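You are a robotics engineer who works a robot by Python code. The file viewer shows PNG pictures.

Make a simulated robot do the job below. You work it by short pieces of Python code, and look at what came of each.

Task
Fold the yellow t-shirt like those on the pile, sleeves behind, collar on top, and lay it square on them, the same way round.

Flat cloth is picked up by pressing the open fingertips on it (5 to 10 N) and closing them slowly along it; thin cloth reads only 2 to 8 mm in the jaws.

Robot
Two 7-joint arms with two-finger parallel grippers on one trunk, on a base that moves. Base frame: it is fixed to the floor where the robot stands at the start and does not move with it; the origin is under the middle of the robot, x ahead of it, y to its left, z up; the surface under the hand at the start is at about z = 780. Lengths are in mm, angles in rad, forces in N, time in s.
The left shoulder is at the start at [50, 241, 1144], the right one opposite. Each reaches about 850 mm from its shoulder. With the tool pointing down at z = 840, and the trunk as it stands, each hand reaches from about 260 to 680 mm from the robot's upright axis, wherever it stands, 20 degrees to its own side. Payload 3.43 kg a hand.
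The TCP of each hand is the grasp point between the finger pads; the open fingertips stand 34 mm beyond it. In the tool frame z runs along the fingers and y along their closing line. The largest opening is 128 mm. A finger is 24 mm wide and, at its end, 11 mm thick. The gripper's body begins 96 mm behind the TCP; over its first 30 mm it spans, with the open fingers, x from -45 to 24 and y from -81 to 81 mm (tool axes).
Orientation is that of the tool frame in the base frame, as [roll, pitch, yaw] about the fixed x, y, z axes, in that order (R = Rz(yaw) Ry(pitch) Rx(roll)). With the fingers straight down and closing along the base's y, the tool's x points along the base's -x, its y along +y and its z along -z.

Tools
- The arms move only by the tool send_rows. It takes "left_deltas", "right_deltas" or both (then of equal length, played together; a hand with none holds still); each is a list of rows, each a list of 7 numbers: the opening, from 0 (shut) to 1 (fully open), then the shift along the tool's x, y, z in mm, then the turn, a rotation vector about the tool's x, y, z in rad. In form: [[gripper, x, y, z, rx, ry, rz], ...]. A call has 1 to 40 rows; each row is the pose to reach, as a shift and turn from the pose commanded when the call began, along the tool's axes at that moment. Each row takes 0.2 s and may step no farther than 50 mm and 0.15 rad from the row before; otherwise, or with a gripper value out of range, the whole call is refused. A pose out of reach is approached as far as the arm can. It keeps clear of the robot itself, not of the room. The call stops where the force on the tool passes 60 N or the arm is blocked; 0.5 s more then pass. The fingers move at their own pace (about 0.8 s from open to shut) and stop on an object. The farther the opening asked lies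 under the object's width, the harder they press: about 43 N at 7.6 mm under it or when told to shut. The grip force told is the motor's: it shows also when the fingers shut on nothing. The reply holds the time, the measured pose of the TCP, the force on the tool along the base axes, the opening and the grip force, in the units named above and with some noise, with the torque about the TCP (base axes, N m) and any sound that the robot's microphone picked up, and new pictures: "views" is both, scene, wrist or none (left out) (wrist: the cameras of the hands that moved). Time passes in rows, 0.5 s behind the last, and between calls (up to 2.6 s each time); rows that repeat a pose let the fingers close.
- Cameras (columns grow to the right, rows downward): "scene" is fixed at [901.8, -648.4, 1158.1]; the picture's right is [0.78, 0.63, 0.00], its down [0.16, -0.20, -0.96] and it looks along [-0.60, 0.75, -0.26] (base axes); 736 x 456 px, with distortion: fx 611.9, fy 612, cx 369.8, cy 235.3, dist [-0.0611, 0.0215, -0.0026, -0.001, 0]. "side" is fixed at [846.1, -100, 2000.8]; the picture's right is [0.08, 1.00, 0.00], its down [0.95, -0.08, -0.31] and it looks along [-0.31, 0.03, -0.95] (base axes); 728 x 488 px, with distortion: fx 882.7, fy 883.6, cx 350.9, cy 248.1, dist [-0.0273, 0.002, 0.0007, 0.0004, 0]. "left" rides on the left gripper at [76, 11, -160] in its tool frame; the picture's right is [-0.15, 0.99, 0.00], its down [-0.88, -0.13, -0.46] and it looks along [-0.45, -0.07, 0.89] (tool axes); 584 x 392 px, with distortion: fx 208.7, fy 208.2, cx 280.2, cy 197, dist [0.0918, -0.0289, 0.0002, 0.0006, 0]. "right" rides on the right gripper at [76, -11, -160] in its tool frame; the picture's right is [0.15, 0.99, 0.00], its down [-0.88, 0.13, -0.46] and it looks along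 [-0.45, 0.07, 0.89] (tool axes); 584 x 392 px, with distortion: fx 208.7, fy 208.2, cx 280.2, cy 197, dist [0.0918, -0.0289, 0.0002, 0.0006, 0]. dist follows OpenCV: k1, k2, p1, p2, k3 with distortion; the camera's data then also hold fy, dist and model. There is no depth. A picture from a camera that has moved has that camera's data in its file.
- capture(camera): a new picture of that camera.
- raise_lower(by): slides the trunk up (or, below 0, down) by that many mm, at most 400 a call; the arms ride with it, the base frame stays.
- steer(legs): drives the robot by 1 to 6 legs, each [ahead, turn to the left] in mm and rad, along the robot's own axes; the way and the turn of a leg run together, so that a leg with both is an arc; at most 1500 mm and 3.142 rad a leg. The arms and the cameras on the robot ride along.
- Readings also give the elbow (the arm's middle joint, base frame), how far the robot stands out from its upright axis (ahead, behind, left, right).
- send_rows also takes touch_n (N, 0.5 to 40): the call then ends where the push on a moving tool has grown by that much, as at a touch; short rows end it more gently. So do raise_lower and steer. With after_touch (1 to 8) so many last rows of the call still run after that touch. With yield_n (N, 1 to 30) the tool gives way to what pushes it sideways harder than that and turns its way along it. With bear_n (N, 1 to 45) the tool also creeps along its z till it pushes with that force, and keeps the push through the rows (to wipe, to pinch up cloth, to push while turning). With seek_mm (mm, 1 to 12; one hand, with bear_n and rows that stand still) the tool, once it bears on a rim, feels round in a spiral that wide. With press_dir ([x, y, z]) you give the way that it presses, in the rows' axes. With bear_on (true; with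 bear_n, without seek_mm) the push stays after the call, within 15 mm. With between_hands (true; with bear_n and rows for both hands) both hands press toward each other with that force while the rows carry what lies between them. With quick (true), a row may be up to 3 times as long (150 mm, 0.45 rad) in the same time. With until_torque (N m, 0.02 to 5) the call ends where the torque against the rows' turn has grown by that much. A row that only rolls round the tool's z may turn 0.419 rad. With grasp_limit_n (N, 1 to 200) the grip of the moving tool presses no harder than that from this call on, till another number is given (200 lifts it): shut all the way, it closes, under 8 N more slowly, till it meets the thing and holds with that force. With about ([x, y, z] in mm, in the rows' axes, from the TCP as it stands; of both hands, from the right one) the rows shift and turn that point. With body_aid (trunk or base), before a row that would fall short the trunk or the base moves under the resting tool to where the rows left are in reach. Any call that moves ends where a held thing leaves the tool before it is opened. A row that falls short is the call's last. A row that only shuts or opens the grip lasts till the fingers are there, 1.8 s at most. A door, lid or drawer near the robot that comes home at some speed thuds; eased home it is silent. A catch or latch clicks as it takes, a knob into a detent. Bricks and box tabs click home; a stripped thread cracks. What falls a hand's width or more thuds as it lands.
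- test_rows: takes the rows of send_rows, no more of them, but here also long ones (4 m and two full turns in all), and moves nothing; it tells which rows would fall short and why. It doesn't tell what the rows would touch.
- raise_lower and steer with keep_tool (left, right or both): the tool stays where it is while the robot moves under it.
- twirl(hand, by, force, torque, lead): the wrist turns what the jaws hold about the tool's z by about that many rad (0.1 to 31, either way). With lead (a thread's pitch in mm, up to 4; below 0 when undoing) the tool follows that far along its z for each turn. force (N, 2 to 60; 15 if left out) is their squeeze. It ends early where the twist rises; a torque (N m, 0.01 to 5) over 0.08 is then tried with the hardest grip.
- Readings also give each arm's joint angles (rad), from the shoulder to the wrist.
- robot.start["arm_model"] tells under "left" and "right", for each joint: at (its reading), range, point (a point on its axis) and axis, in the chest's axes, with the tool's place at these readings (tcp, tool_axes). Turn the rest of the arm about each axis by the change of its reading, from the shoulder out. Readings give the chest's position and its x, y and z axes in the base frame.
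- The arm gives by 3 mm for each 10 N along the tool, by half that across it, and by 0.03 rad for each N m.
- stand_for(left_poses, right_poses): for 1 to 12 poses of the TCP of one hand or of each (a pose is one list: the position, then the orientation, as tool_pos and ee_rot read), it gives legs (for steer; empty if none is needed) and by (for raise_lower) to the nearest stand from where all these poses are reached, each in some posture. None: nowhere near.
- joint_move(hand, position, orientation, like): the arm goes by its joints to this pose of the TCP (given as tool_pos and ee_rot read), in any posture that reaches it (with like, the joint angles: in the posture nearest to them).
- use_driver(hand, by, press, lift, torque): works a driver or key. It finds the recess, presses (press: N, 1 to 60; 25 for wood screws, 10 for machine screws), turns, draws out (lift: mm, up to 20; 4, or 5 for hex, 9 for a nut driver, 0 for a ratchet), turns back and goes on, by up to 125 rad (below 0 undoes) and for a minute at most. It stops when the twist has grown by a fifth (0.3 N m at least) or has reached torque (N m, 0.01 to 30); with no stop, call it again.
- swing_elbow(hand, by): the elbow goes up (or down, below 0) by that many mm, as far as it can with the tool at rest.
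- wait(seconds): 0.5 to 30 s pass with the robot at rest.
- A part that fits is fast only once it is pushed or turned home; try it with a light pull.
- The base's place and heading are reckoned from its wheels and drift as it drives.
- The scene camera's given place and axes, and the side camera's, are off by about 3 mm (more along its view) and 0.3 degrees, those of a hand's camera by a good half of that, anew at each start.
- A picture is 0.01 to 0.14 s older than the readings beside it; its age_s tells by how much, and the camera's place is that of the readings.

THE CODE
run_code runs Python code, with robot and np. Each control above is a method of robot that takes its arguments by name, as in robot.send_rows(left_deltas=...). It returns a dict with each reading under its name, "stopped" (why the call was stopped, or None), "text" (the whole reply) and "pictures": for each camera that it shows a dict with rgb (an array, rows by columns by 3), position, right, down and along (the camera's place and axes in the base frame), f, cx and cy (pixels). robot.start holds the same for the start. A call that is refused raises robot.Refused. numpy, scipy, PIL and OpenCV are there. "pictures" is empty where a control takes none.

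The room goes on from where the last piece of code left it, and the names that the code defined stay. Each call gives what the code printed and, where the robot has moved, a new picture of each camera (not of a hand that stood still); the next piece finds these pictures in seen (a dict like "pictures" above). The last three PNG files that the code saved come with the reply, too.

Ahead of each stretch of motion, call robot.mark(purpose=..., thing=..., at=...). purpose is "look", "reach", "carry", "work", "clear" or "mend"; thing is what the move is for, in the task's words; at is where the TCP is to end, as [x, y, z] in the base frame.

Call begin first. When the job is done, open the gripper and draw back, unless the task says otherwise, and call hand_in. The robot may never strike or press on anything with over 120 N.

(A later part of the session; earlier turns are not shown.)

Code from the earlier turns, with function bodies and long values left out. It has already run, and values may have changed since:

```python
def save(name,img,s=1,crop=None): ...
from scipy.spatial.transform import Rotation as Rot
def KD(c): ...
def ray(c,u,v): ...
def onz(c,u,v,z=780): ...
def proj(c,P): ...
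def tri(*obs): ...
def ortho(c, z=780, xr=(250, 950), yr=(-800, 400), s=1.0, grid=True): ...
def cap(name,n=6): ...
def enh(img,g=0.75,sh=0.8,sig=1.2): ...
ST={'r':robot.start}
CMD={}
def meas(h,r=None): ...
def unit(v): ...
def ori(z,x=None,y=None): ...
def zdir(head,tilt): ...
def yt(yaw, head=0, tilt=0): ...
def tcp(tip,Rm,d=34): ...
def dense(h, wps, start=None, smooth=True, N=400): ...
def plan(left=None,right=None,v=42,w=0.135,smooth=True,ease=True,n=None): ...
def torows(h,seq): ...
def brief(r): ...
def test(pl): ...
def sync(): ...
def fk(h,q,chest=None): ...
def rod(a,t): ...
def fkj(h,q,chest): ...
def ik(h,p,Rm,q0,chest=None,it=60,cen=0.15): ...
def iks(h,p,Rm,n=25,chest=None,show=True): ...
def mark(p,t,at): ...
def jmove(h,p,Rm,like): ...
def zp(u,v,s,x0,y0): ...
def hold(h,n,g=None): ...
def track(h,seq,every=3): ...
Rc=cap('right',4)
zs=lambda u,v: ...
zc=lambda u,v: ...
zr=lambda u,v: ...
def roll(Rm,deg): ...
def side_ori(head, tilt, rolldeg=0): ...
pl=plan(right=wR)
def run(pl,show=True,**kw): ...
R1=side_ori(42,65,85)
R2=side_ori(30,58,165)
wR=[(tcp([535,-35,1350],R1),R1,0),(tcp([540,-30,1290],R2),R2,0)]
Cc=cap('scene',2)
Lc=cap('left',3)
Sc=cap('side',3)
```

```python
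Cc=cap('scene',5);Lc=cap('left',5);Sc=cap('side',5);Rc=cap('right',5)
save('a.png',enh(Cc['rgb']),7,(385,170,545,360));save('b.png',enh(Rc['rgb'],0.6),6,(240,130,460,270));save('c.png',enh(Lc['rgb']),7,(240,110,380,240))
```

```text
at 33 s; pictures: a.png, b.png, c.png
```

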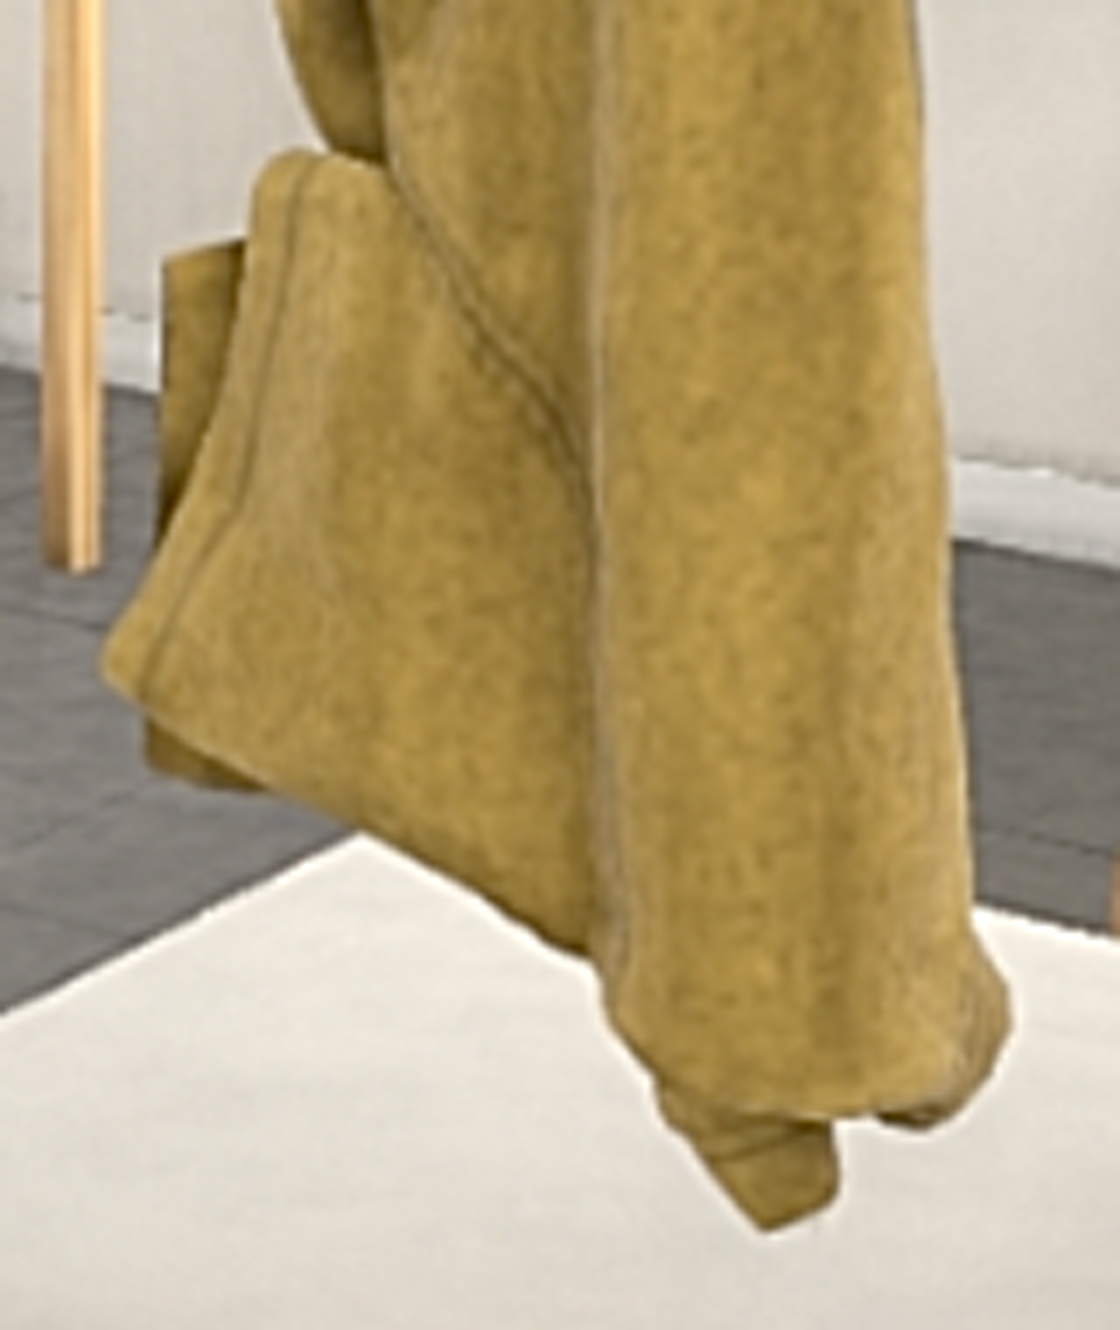

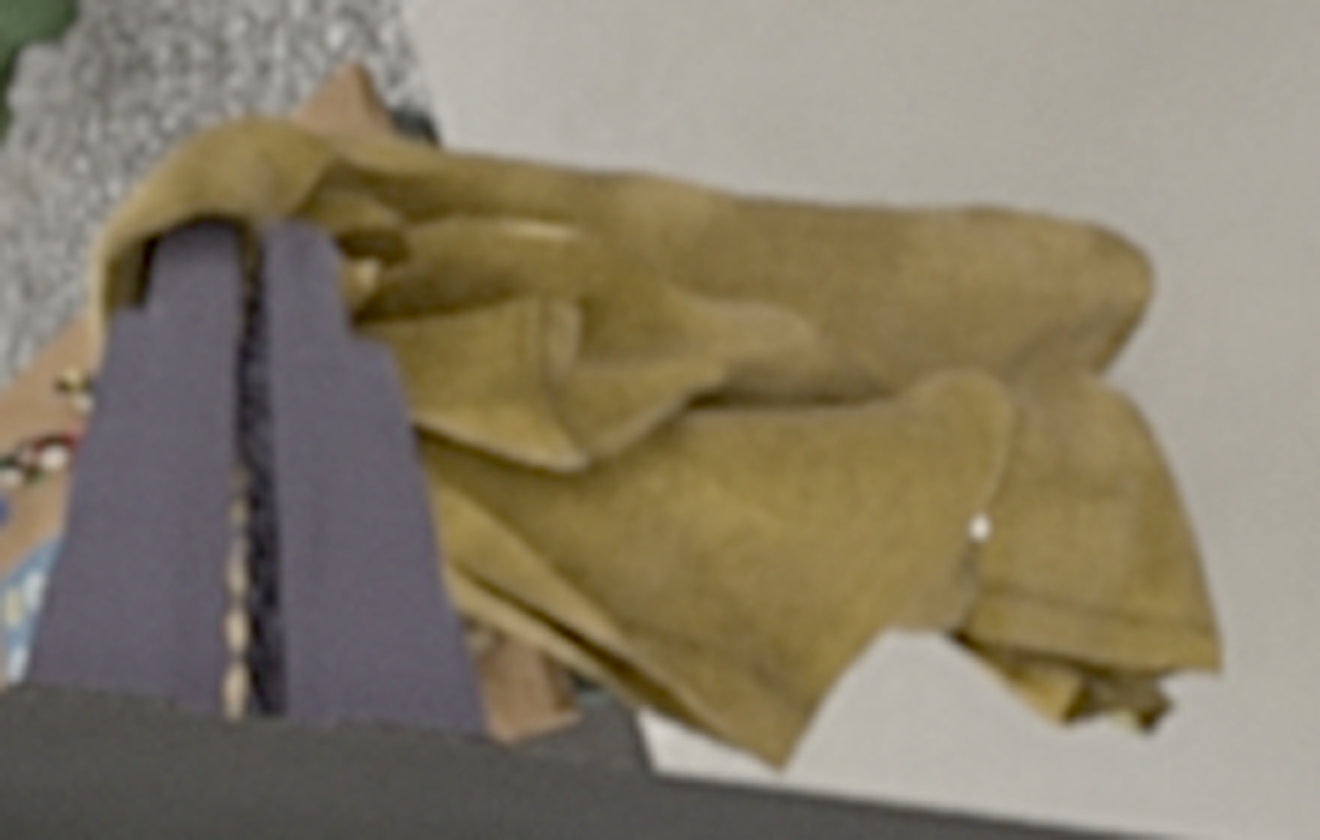

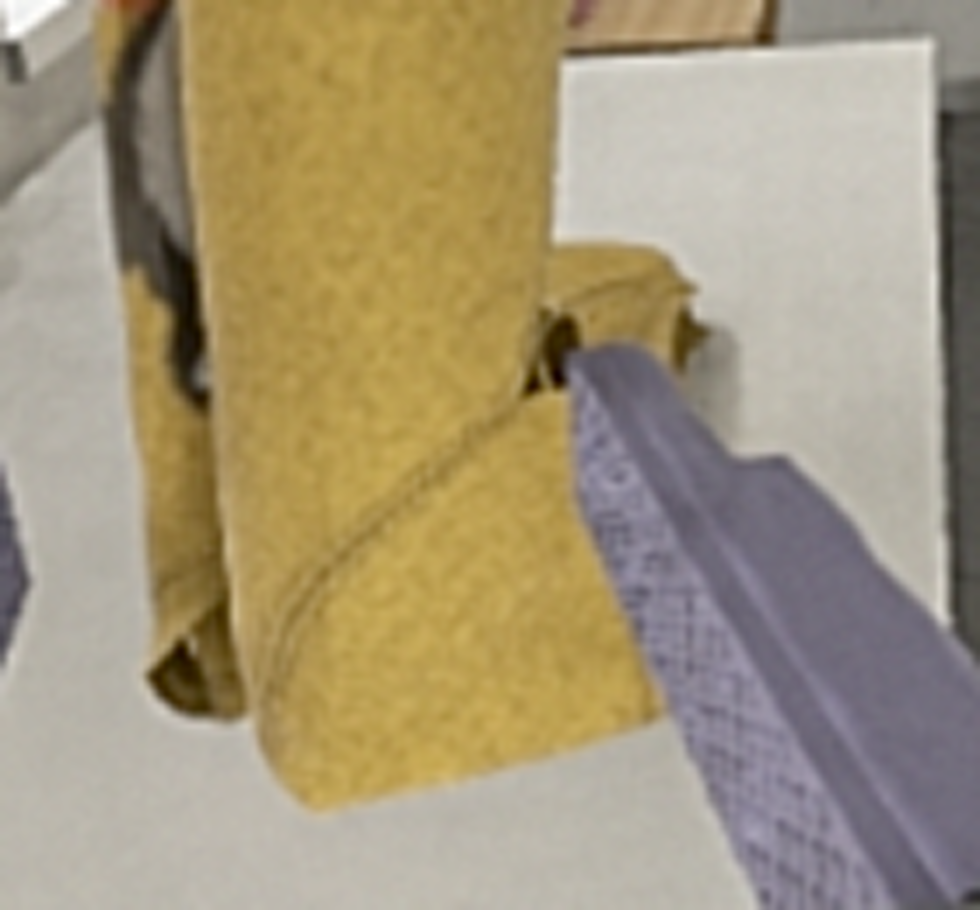

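```python
zc=lambda u,v:zp(u,v,7,385,170);zr=lambda u,v:zp(u,v,6,240,130);zl=lambda u,v:zp(u,v,7,240,110)
print('cuffA low',tri((Cc,*zc(103,672)),(Rc,*zr(1220,672))),tri((Cc,*zc(103,672)),(Lc,*zl(710,330))))
print('cuffA top',tri((Cc,*zc(262,170)),(Lc,*zl(690,280))),tri((Cc,*zc(262,170)),(Rc,*zr(970,620))))
print('cuffB low',tri((Cc,*zc(148,765)),(Rc,*zr(1150,728))))
print('cuffB top',tri((Cc,*zc(165,258)),(Rc,*zr(1065,720))))
print('shoulderA',tri((Cc,*zc(595,965)),(Rc,*zr(1110,380))))
print('hem pt',tri((Lc,*zp(755,172,4,150,0)),(Rc,*zr(780,768)),(Cc,*zp(290,262,4,330,0))))
print('shoulder B',tri((Lc,*zl(312,810)),(Sc,*zp(865,1130,5,280,60))))
print(ST['r']['chest position'])
```

```text
cuffA low (array([450.3, -24.6, 907.5]), [0.0, 0.0]) (array([466.8, -83.1, 941. ]), [25.3, 25.3])
cuffA top (array([ 454.2,    1.3, 1008. ]), [12.5, 12.5]) (array([ 474.6,   -3.9, 1004.9]), [4.2, 4.2])
cuffB low (array([437.3,  10.3, 876.7]), [0.8, 0.8])
cuffB top (array([446.7,  -3.7, 983. ]), [1.3, 1.3])
shoulderA (array([557.3, -27.1, 875.2]), [2.0, 2.0])
hem pt (array([ 448.9,  -19.2, 1164.1]), [2.9, 1.7, 1.9])
shoulder B (array([542.9,  61.8, 873. ]), [3.3, 3.3])
[0.1, -0.2, 1144.7]
at 33 s; pictures: none, as the robot has not moved
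```

```python
Rz=lambda d:Rot.from_euler('z',d,degrees=True).as_matrix()
tipR=CMD['right'][0]+34*CMD['right'][1][:,2]
newtip=np.array([560,-60,1350.]);ang=-57
T=lambda p:newtip+Rz(ang)@(np.array(p)-tipR)
cuffA,shA=T([450.3,-24.6,907.5]),T([557.3,-27.1,875.2]);print(cuffA,shA,T([437,10,877]),T([543,62,873]))
Rr=Rz(ang)@CMD['right'][1];Rr1=Rz(ang/2)@CMD['right'][1]
RLg=side_ori(-58,75,-90);RLm=side_ori(-64,78,0)
pre=cuffA+[0,0,14]-85*RLg[:,2]
wR=[(tcp((tipR+newtip)/2,Rr1),Rr1,0),(tcp(newtip,Rr),Rr,0)]
wL=[(tcp([478,165,1045],RLm),RLm,0.45),(tcp(pre,RLg),RLg,0.3)]
pl=plan(left=wL,right=wR,w=0.14);track('left',pl['left']);track('right',pl['right'],6);test(pl)
```

```text
[515.67469963  18.16980073 967.5       ] [571.85439995 -72.92954762 935.2       ] [537.44900211  48.1686299  937.        ] [638.79160936 -12.40922048 933.        ]
  left 0 [ 1.75  1.45 -1.83  1.88 -0.16  0.78 -1.45] 0.0 elb [ 108.  546. 1150.] wr [ 388.  439. 1125.]
  left 3 [ 1.62  1.46 -1.72  1.92 -0.17  0.73 -1.05] 0.0 elb [ 103.  547. 1144.] wr [ 380.  434. 1115.]
  left 6 [ 1.53  1.47 -1.64  1.96 -0.2   0.66 -0.63] 0.0 elb [ 100.  548. 1141.] wr [ 372.  424. 1108.]
  left 9 [ 1.46  1.47 -1.59  2.01 -0.24  0.59 -0.19] 0.0 elb [ 100.  548. 1139.] wr [ 365.  411. 1103.]
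  left 12 [ 1.41  1.47 -1.56  2.05 -0.28  0.51  0.25] 0.0 elb [ 102.  547. 1137.] wr [ 359.  397. 1097.]
  left 15 [ 1.36  1.45 -1.55  2.11 -0.31  0.4   0.66] 0.0 elb [ 106.  546. 1133.] wr [ 350.  378. 1088.]
  left 18 [ 1.37  1.42 -1.59  2.17 -0.4   0.28  1.16] 0.0 elb [ 116.  544. 1131.] wr [ 342.  353. 1080.]
  left 21 [ 1.53  1.35 -1.79  2.22 -0.55  0.14  1.73] 0.0 elb [ 136.  540. 1137.] wr [ 336.  324. 1075.]
  left 23 [ 1.68  1.3  -1.96  2.25 -0.54  0.06  1.93] 0.0 elb [ 150.  535. 1148.] wr [ 334.  309. 1073.]
  right 0 [ 1.94  0.52 -1.03  1.75 -1.82  1.49  2.08] 0.0 elb [ 305. -380. 1256.] wr [ 340. -141. 1434.]
  right 6 [ 2.2   0.45 -1.29  1.69 -1.81  1.52  2.35] 0.0 elb [ 280. -359. 1317.] wr [ 324.  -93. 1450.]
  right 12 [ 2.36  0.31 -1.47  1.54 -1.79  1.61  2.54] 0.0 elb [ 261. -317. 1360.] wr [ 322.  -42. 1466.]
  right 18 [ 2.47  0.13 -1.61  1.32 -1.74  1.71  2.65] 0.0 elb [ 244. -262. 1386.] wr [ 336.    8. 1481.]
  right 23 [ 2.51 -0.03 -1.73  1.08 -1.69  1.78  2.67] 0.0 elb [ 234. -212. 1393.] wr [ 356.   44. 1493.]
24 rows: left hand would fall short: row 24 (row 24: joint 7 at its end (1 is at the shoulder); short by 0.0 mm and 0.506 rad; another posture of the arm reaches the last pose; with body_aid the robot looks for a place from which the rows are in reach)
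at 33 s; pictures: scene, side
```

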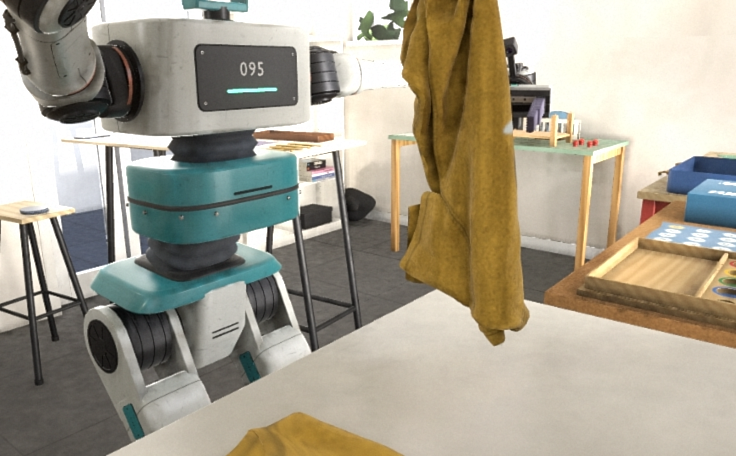

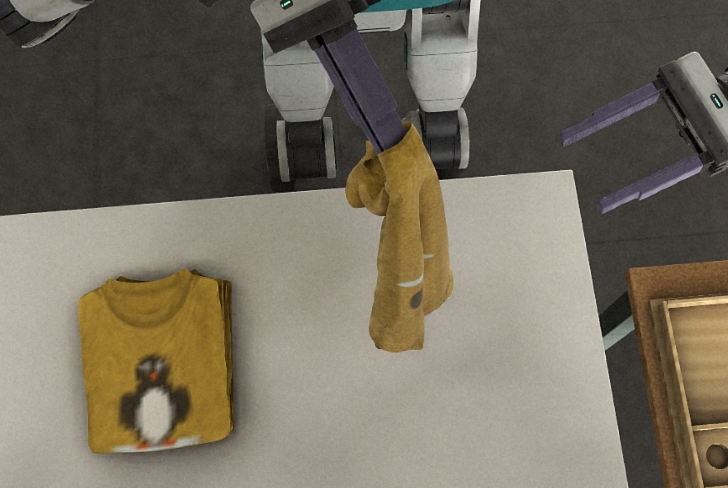

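```python
import inspect
RLg=side_ori(-60,75,-78);RLm=side_ori(-65,78,5)
pre=cuffA+[0,0,14]-75*RLg[:,2]
wL=[(tcp([478,165,1045],RLm),RLm,0.45),(tcp(pre,RLg),RLg,0.3)]
pl=plan(left=wL,right=wR,w=0.14);print(Rot.from_matrix(CMD['left'][1].T@RLg).magnitude())
mark('reach','sleeve of the yellow t-shirt',tcp(shA,RLg))
r=run(pl)
robot.wait(seconds=1.5)
Cc=cap('scene',2);Lc=cap('left',3);Sc=cap('side',3)
save('a.png',enh(Cc['rgb']),5,(380,100,620,340));save('b.png',enh(Lc['rgb']),5,(160,60,400,260));save('c.png',enh(Sc['rgb']),5,(300,120,540,360))
```

```text
2.970843352115825
t=39.3 stopped=None
 left tcp [ 463.  109. 1009.] tip [ 479.   81. 1000.] F [-1.8, 2.9, 3.5] gap 40.0 gf 0.0 q [1.822, 1.232, -2.129, 2.192, 0.38, 0.099, 0.833]
 right tcp [ 533.  -48. 1368.] tip [ 558.  -61. 1350.] F [-2.0, 0.1, 0.1] gap 2.9 gf 7.6 q [2.449, -0.012, -1.609, 1.094, -1.806, 1.848, 2.66]
at 41 s; pictures: scene, right, left, side, a.png, b.png, c.png
```

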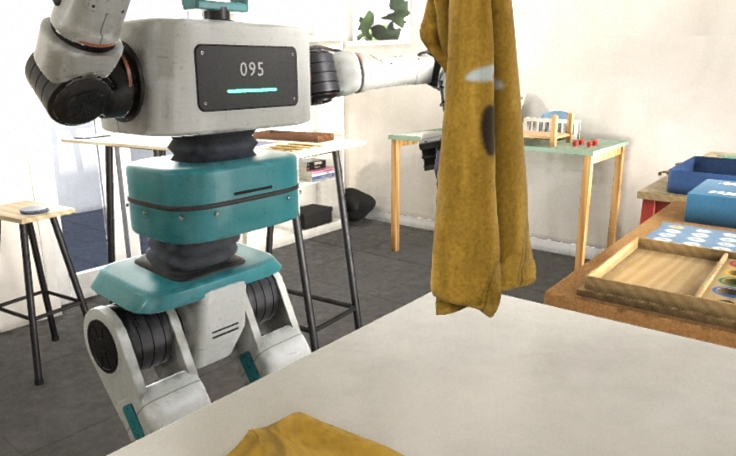

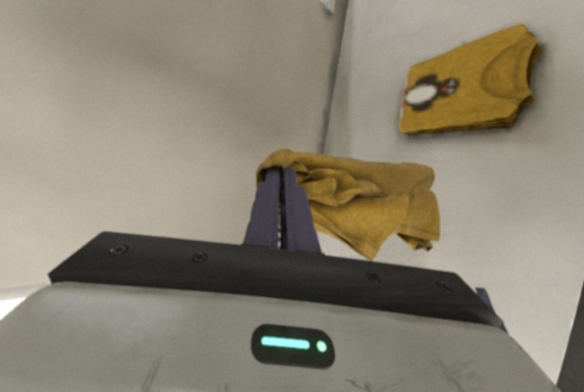

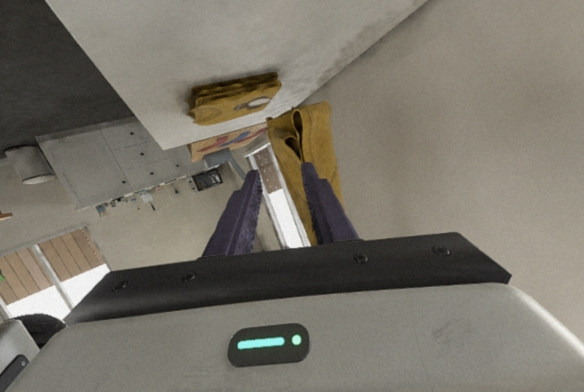

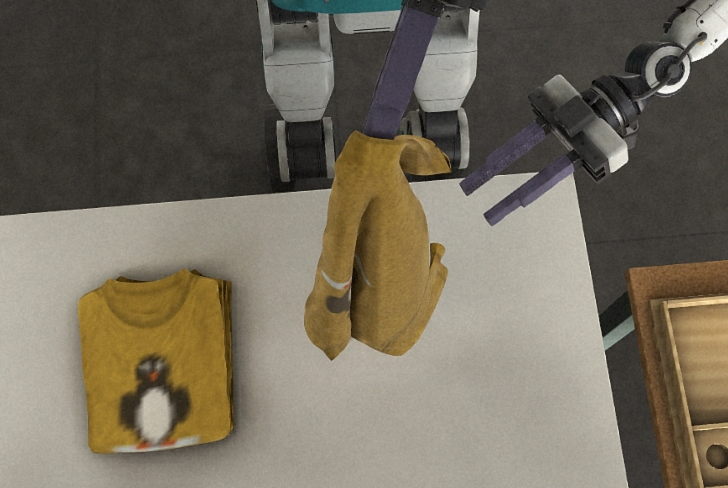

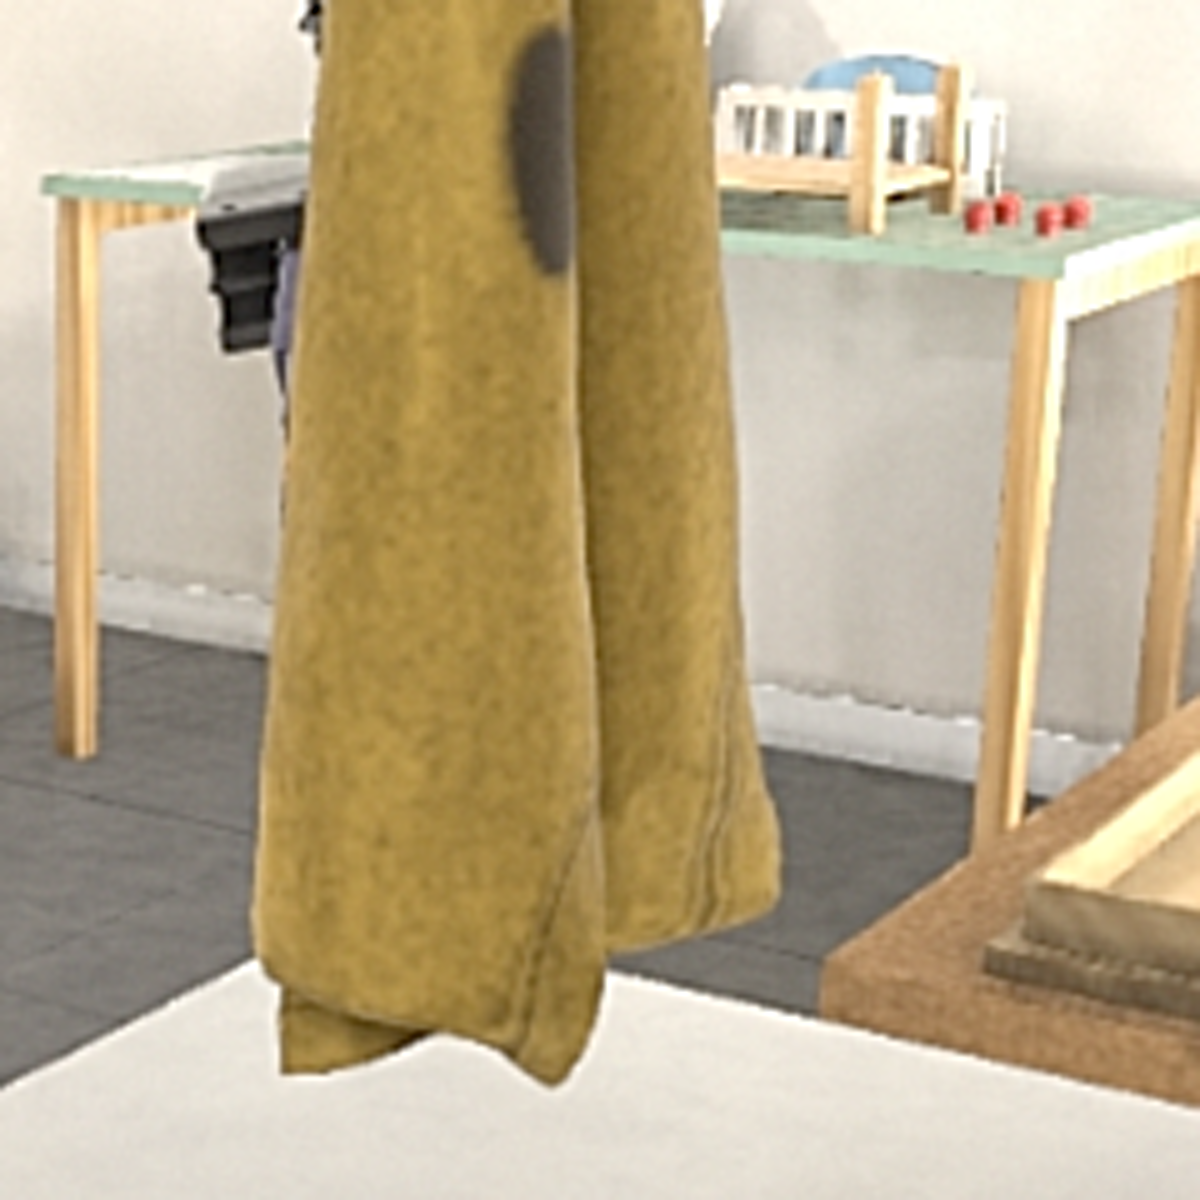

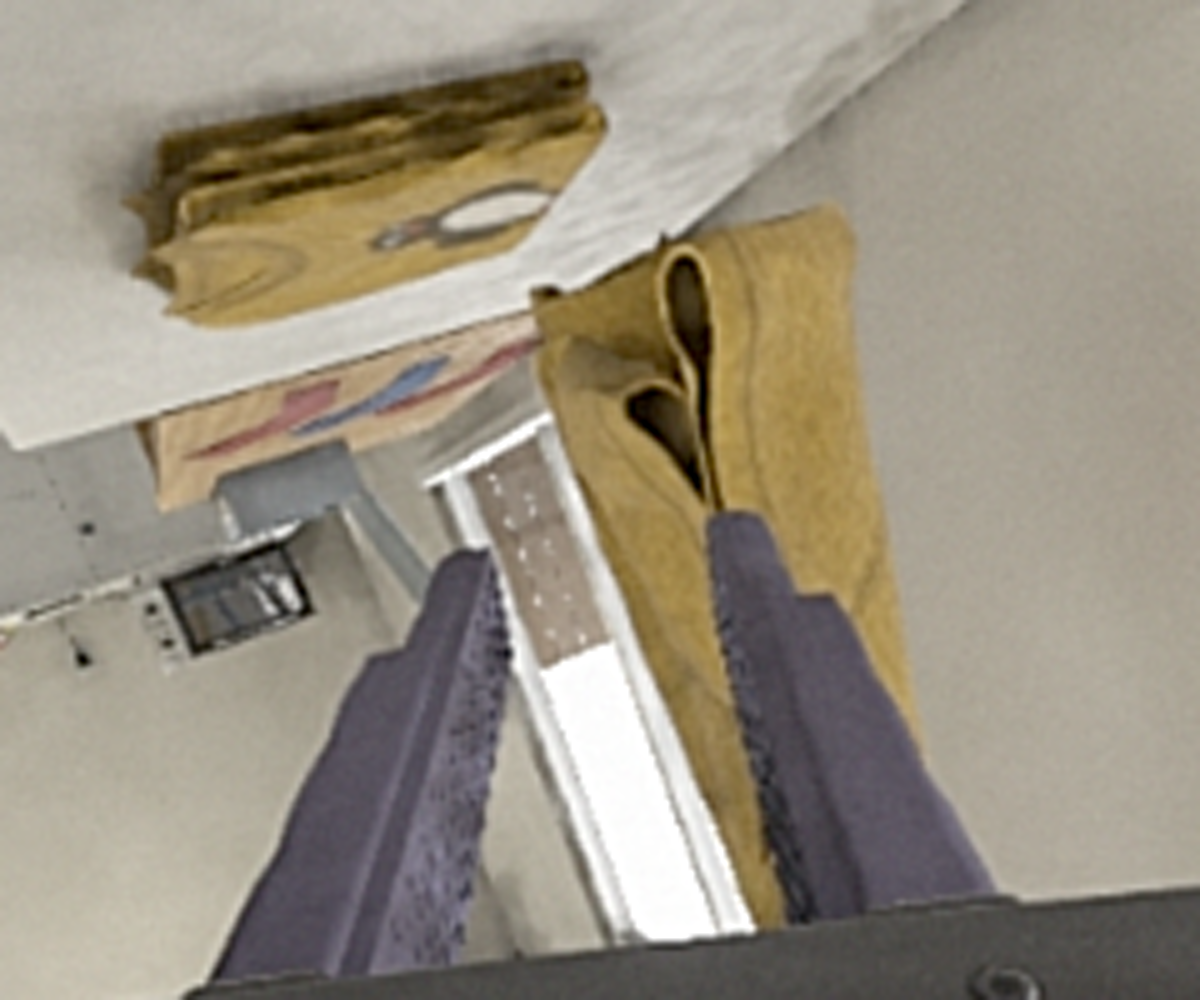

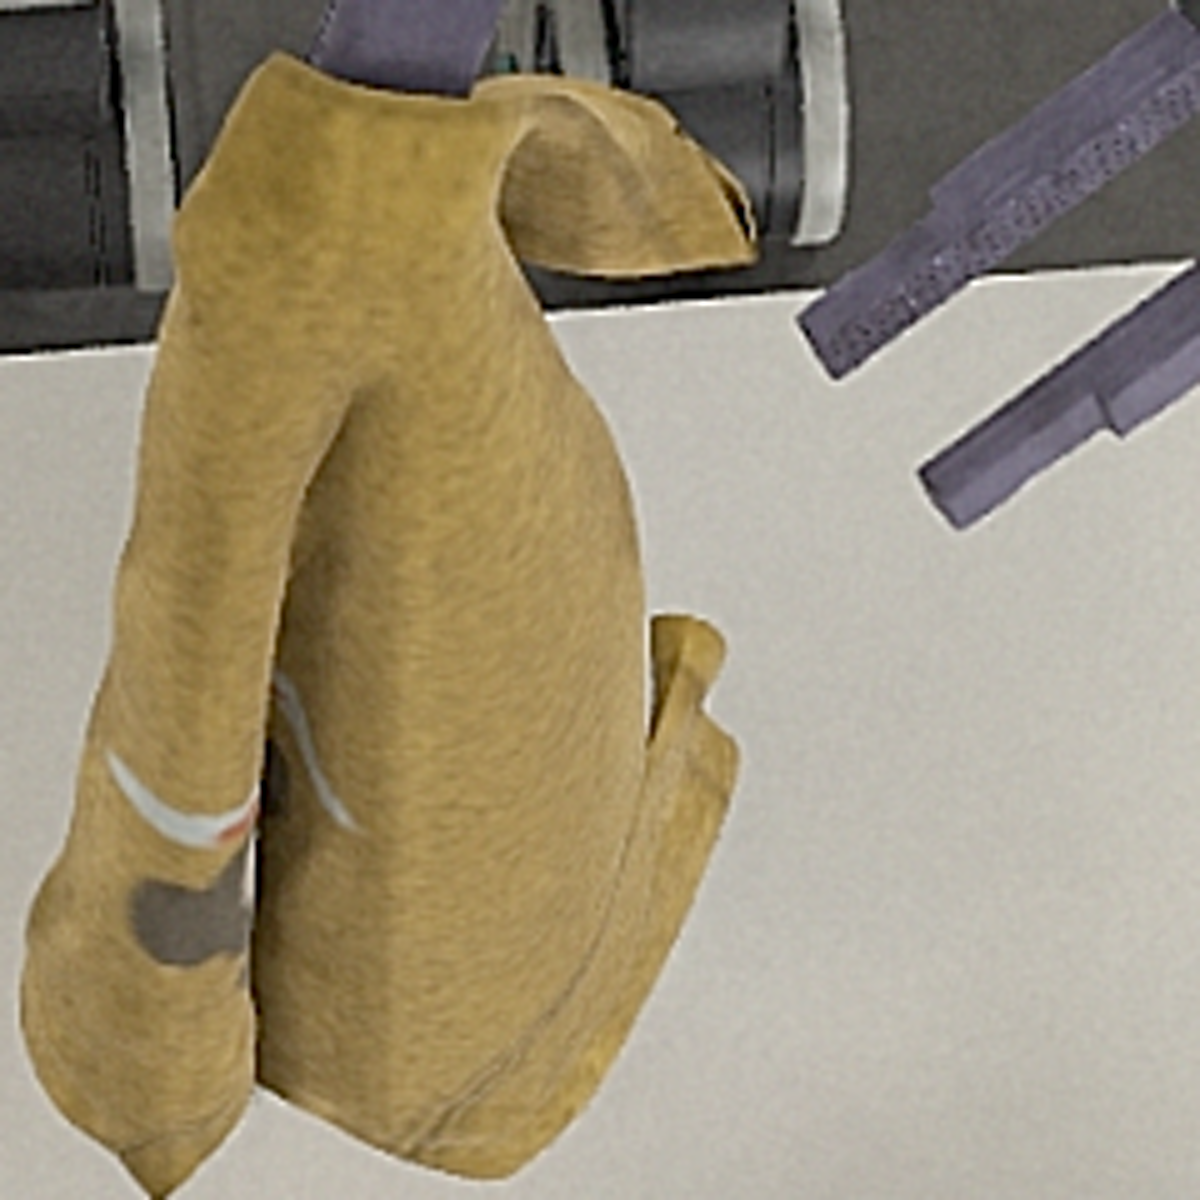

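```python
Rc=cap('right',4)
save('a.png',enh(Rc['rgb'],0.6),8,(340,150,460,270))
zl=lambda u,v:zp(u,v,5,160,60);zc=lambda u,v:zp(u,v,5,380,100);zs=lambda u,v:zp(u,v,5,300,120)
print('shoulderA',tri((Lc,*zl(533,300)),(Cc,*zc(262,965))))
print('shoulderB',tri((Lc,*zl(835,207)),(Cc,*zc(778,905)),(Sc,*zs(510,1175))))
print('cuffB low',tri((Lc,*zl(690,245)),(Sc,*zs(735,745))))
print('cuffA low',tri((Lc,*zl(628,395)),(Rc,439,238)))
print(proj(Rc,cuffA),proj(Lc,cuffA),zl(628,395))
```

```text
shoulderA (array([559.3, -99.4, 914.4]), [7.7, 7.7])
shoulderB (array([638.6, -19.1, 926.4]), [2.7, 0.7, 2.0])
cuffB low (array([538.8,  48. , 938.6]), [4.2, 4.2])
cuffA low (array([528. ,  14.8, 961.3]), [4.7, 4.7])
[[442.55163166 242.25525352]] [[276.22263966 145.74262956]] (285.2, 138.6)
at 41 s; pictures: a.png
```

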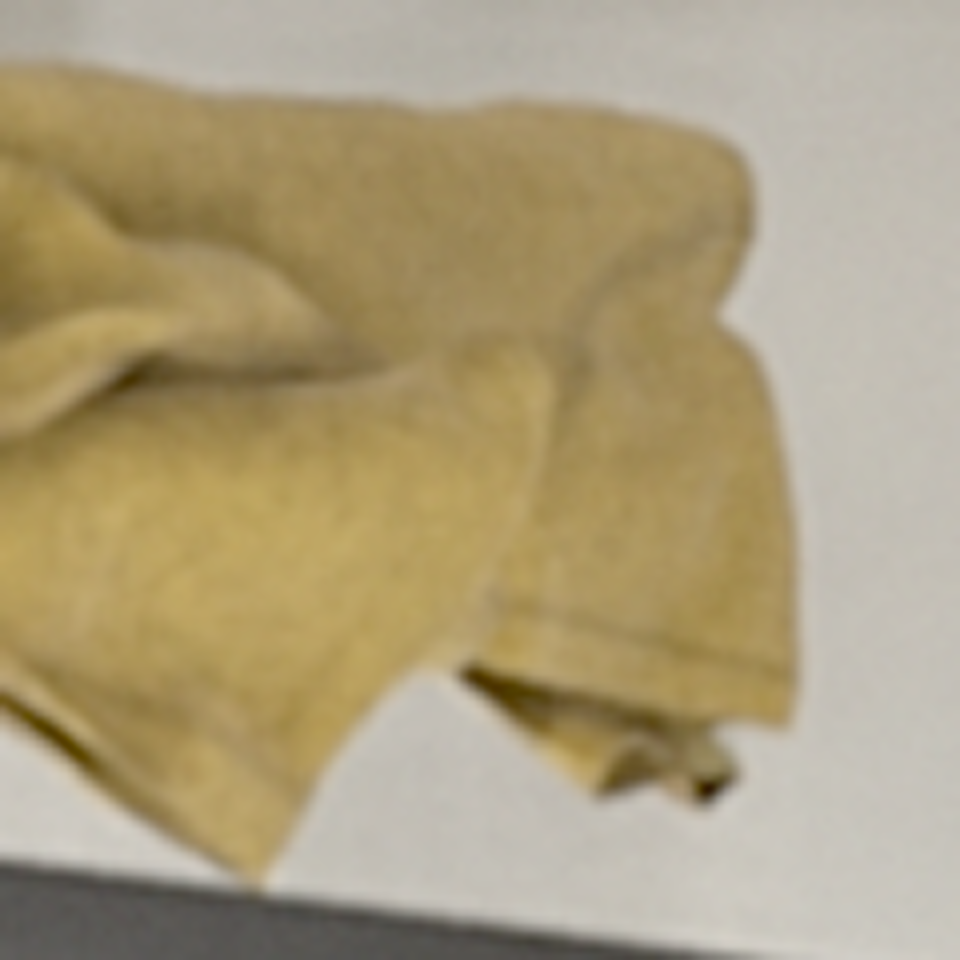

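```python
cA=np.array([525,18,964.]);sA=np.array([570,-76,933.]);d=unit(sA-cA);nl=unit([-d[1],d[0],0]);up=np.array([0,0,1.])
RLg=side_ori(-64,73,-84)
W0=cA-25*d-22*nl-14*up;W1=cA+35*d-18*nl-20*up;W2=cA+92*d-19*up
r=run(plan(left=[(tcp(W0,RLg),RLg,0.28),(tcp(W1,RLg),RLg,0.28),(tcp(W2,RLg),RLg,0.3)],v=22))
Cc=cap('scene',2);Lc=cap('left',3);Rc=cap('right',3)
save('a.png',enh(Rc['rgb'],0.6),7,(340,140,500,280));save('b.png',enh(Lc['rgb']),5,(160,60,400,260))
```

```text
t=43.6 stopped=None
 left tcp [549. -33. 929.] tip [563. -62. 919.] F [-1.7, 2.9, 3.2] gap 37.0 gf 0.0 q [1.388, 0.654, -1.796, 1.703, 0.464, 0.026, 0.799]
 right tcp [ 532.  -48. 1368.] tip [ 558.  -61. 1350.] F [-2.0, 0.0, 0.4] gap 2.9 gf 8.1 q [2.447, -0.01, -1.607, 1.098, -1.806, 1.848, 2.66]
at 45 s; pictures: scene, left, side, a.png, b.png
```

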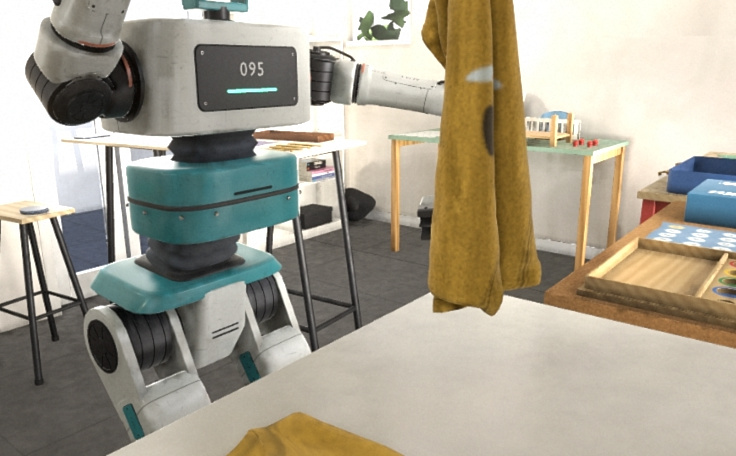

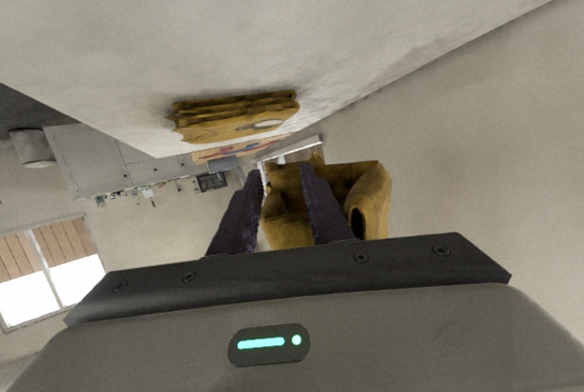

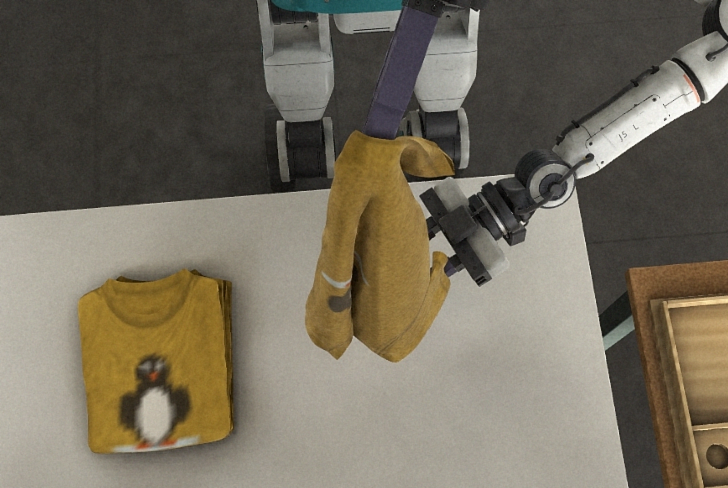

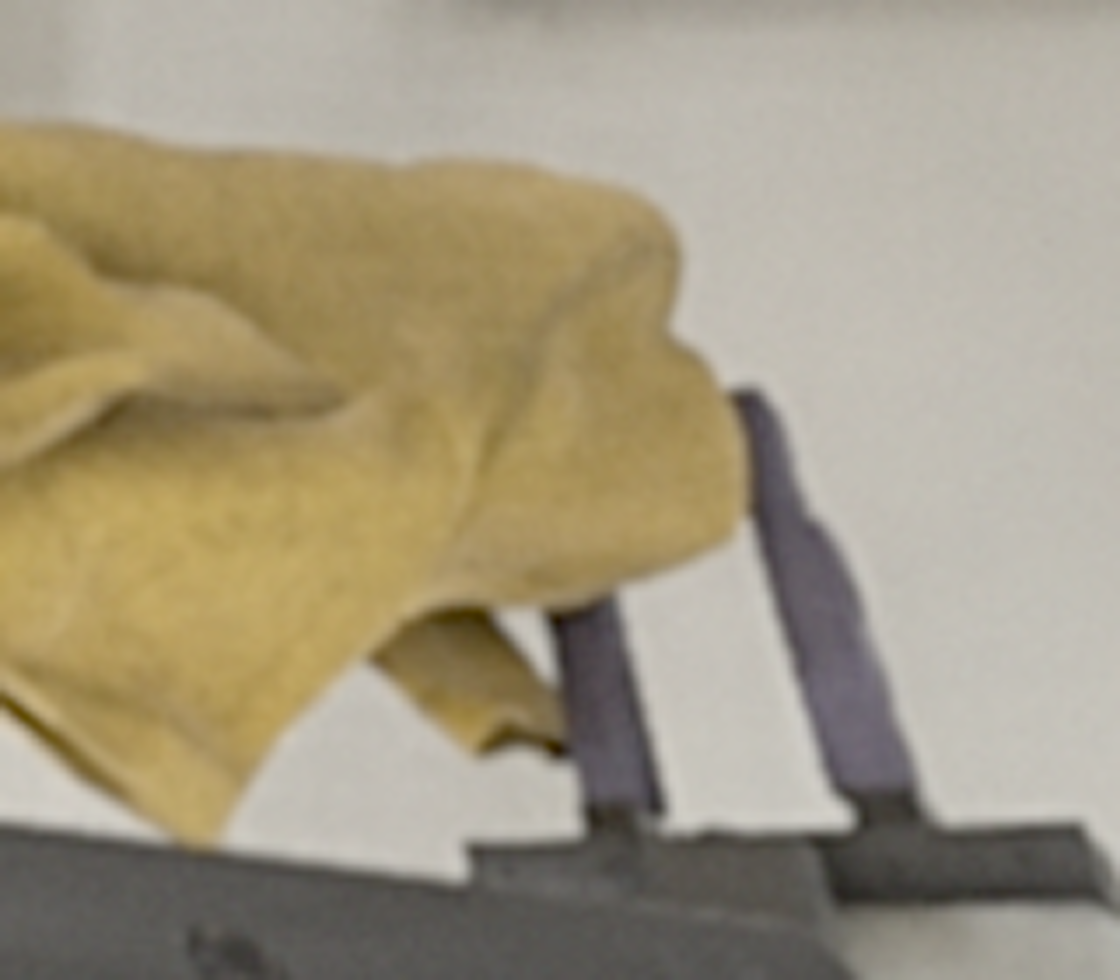

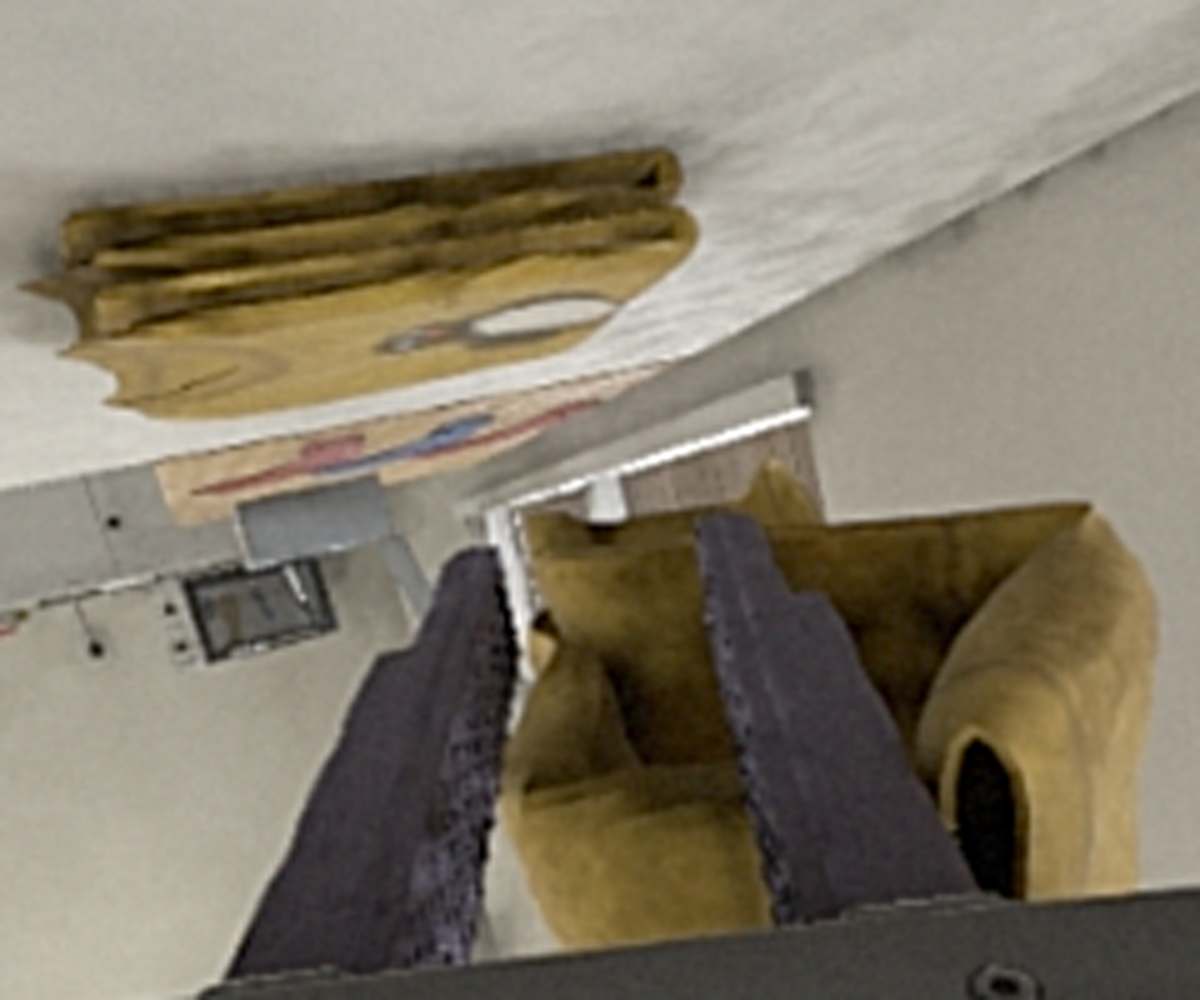

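```python
print('bend',tri((Lc,*zl(520,800)),(Rc,*zp(745,520,7,340,140))))
print('sh',tri((Lc,*zl(540,640)),(Rc,*zp(675,335,7,340,140))))
mark('mend','sleeve of the yellow t-shirt',tcp(W2-20*up,RLg))
r=run(plan(left=[(tcp(W2-20*up,RLg),RLg,0.34)],v=12))
Cc=cap('scene',2);Lc=cap('left',3);Rc=cap('right',3)
save('a.png',enh(Rc['rgb'],0.6),7,(340,140,500,280));save('b.png',enh(Lc['rgb'],0.6),6,(200,120,400,260))
```

```text
bend (array([526.7, -35.1, 947.2]), [2.8, 2.8])
sh (array([554.6, -87.3, 928.4]), [0.8, 0.8])
t=46.3 stopped=None
 left tcp [548. -32. 909.] tip [563. -62. 899.] F [-1.0, 2.4, 2.7] gap 44.0 gf 0.1 q [1.319, 0.646, -1.768, 1.672, 0.442, 0.04, 0.77]
 right tcp [ 532.  -48. 1368.] tip [ 558.  -61. 1350.] F [-2.0, -0.1, 0.4] gap 2.9 gf 8.1 q [2.447, -0.01, -1.607, 1.098, -1.806, 1.848, 2.66]
at 48 s; pictures: scene, left, side, a.png, b.png
```

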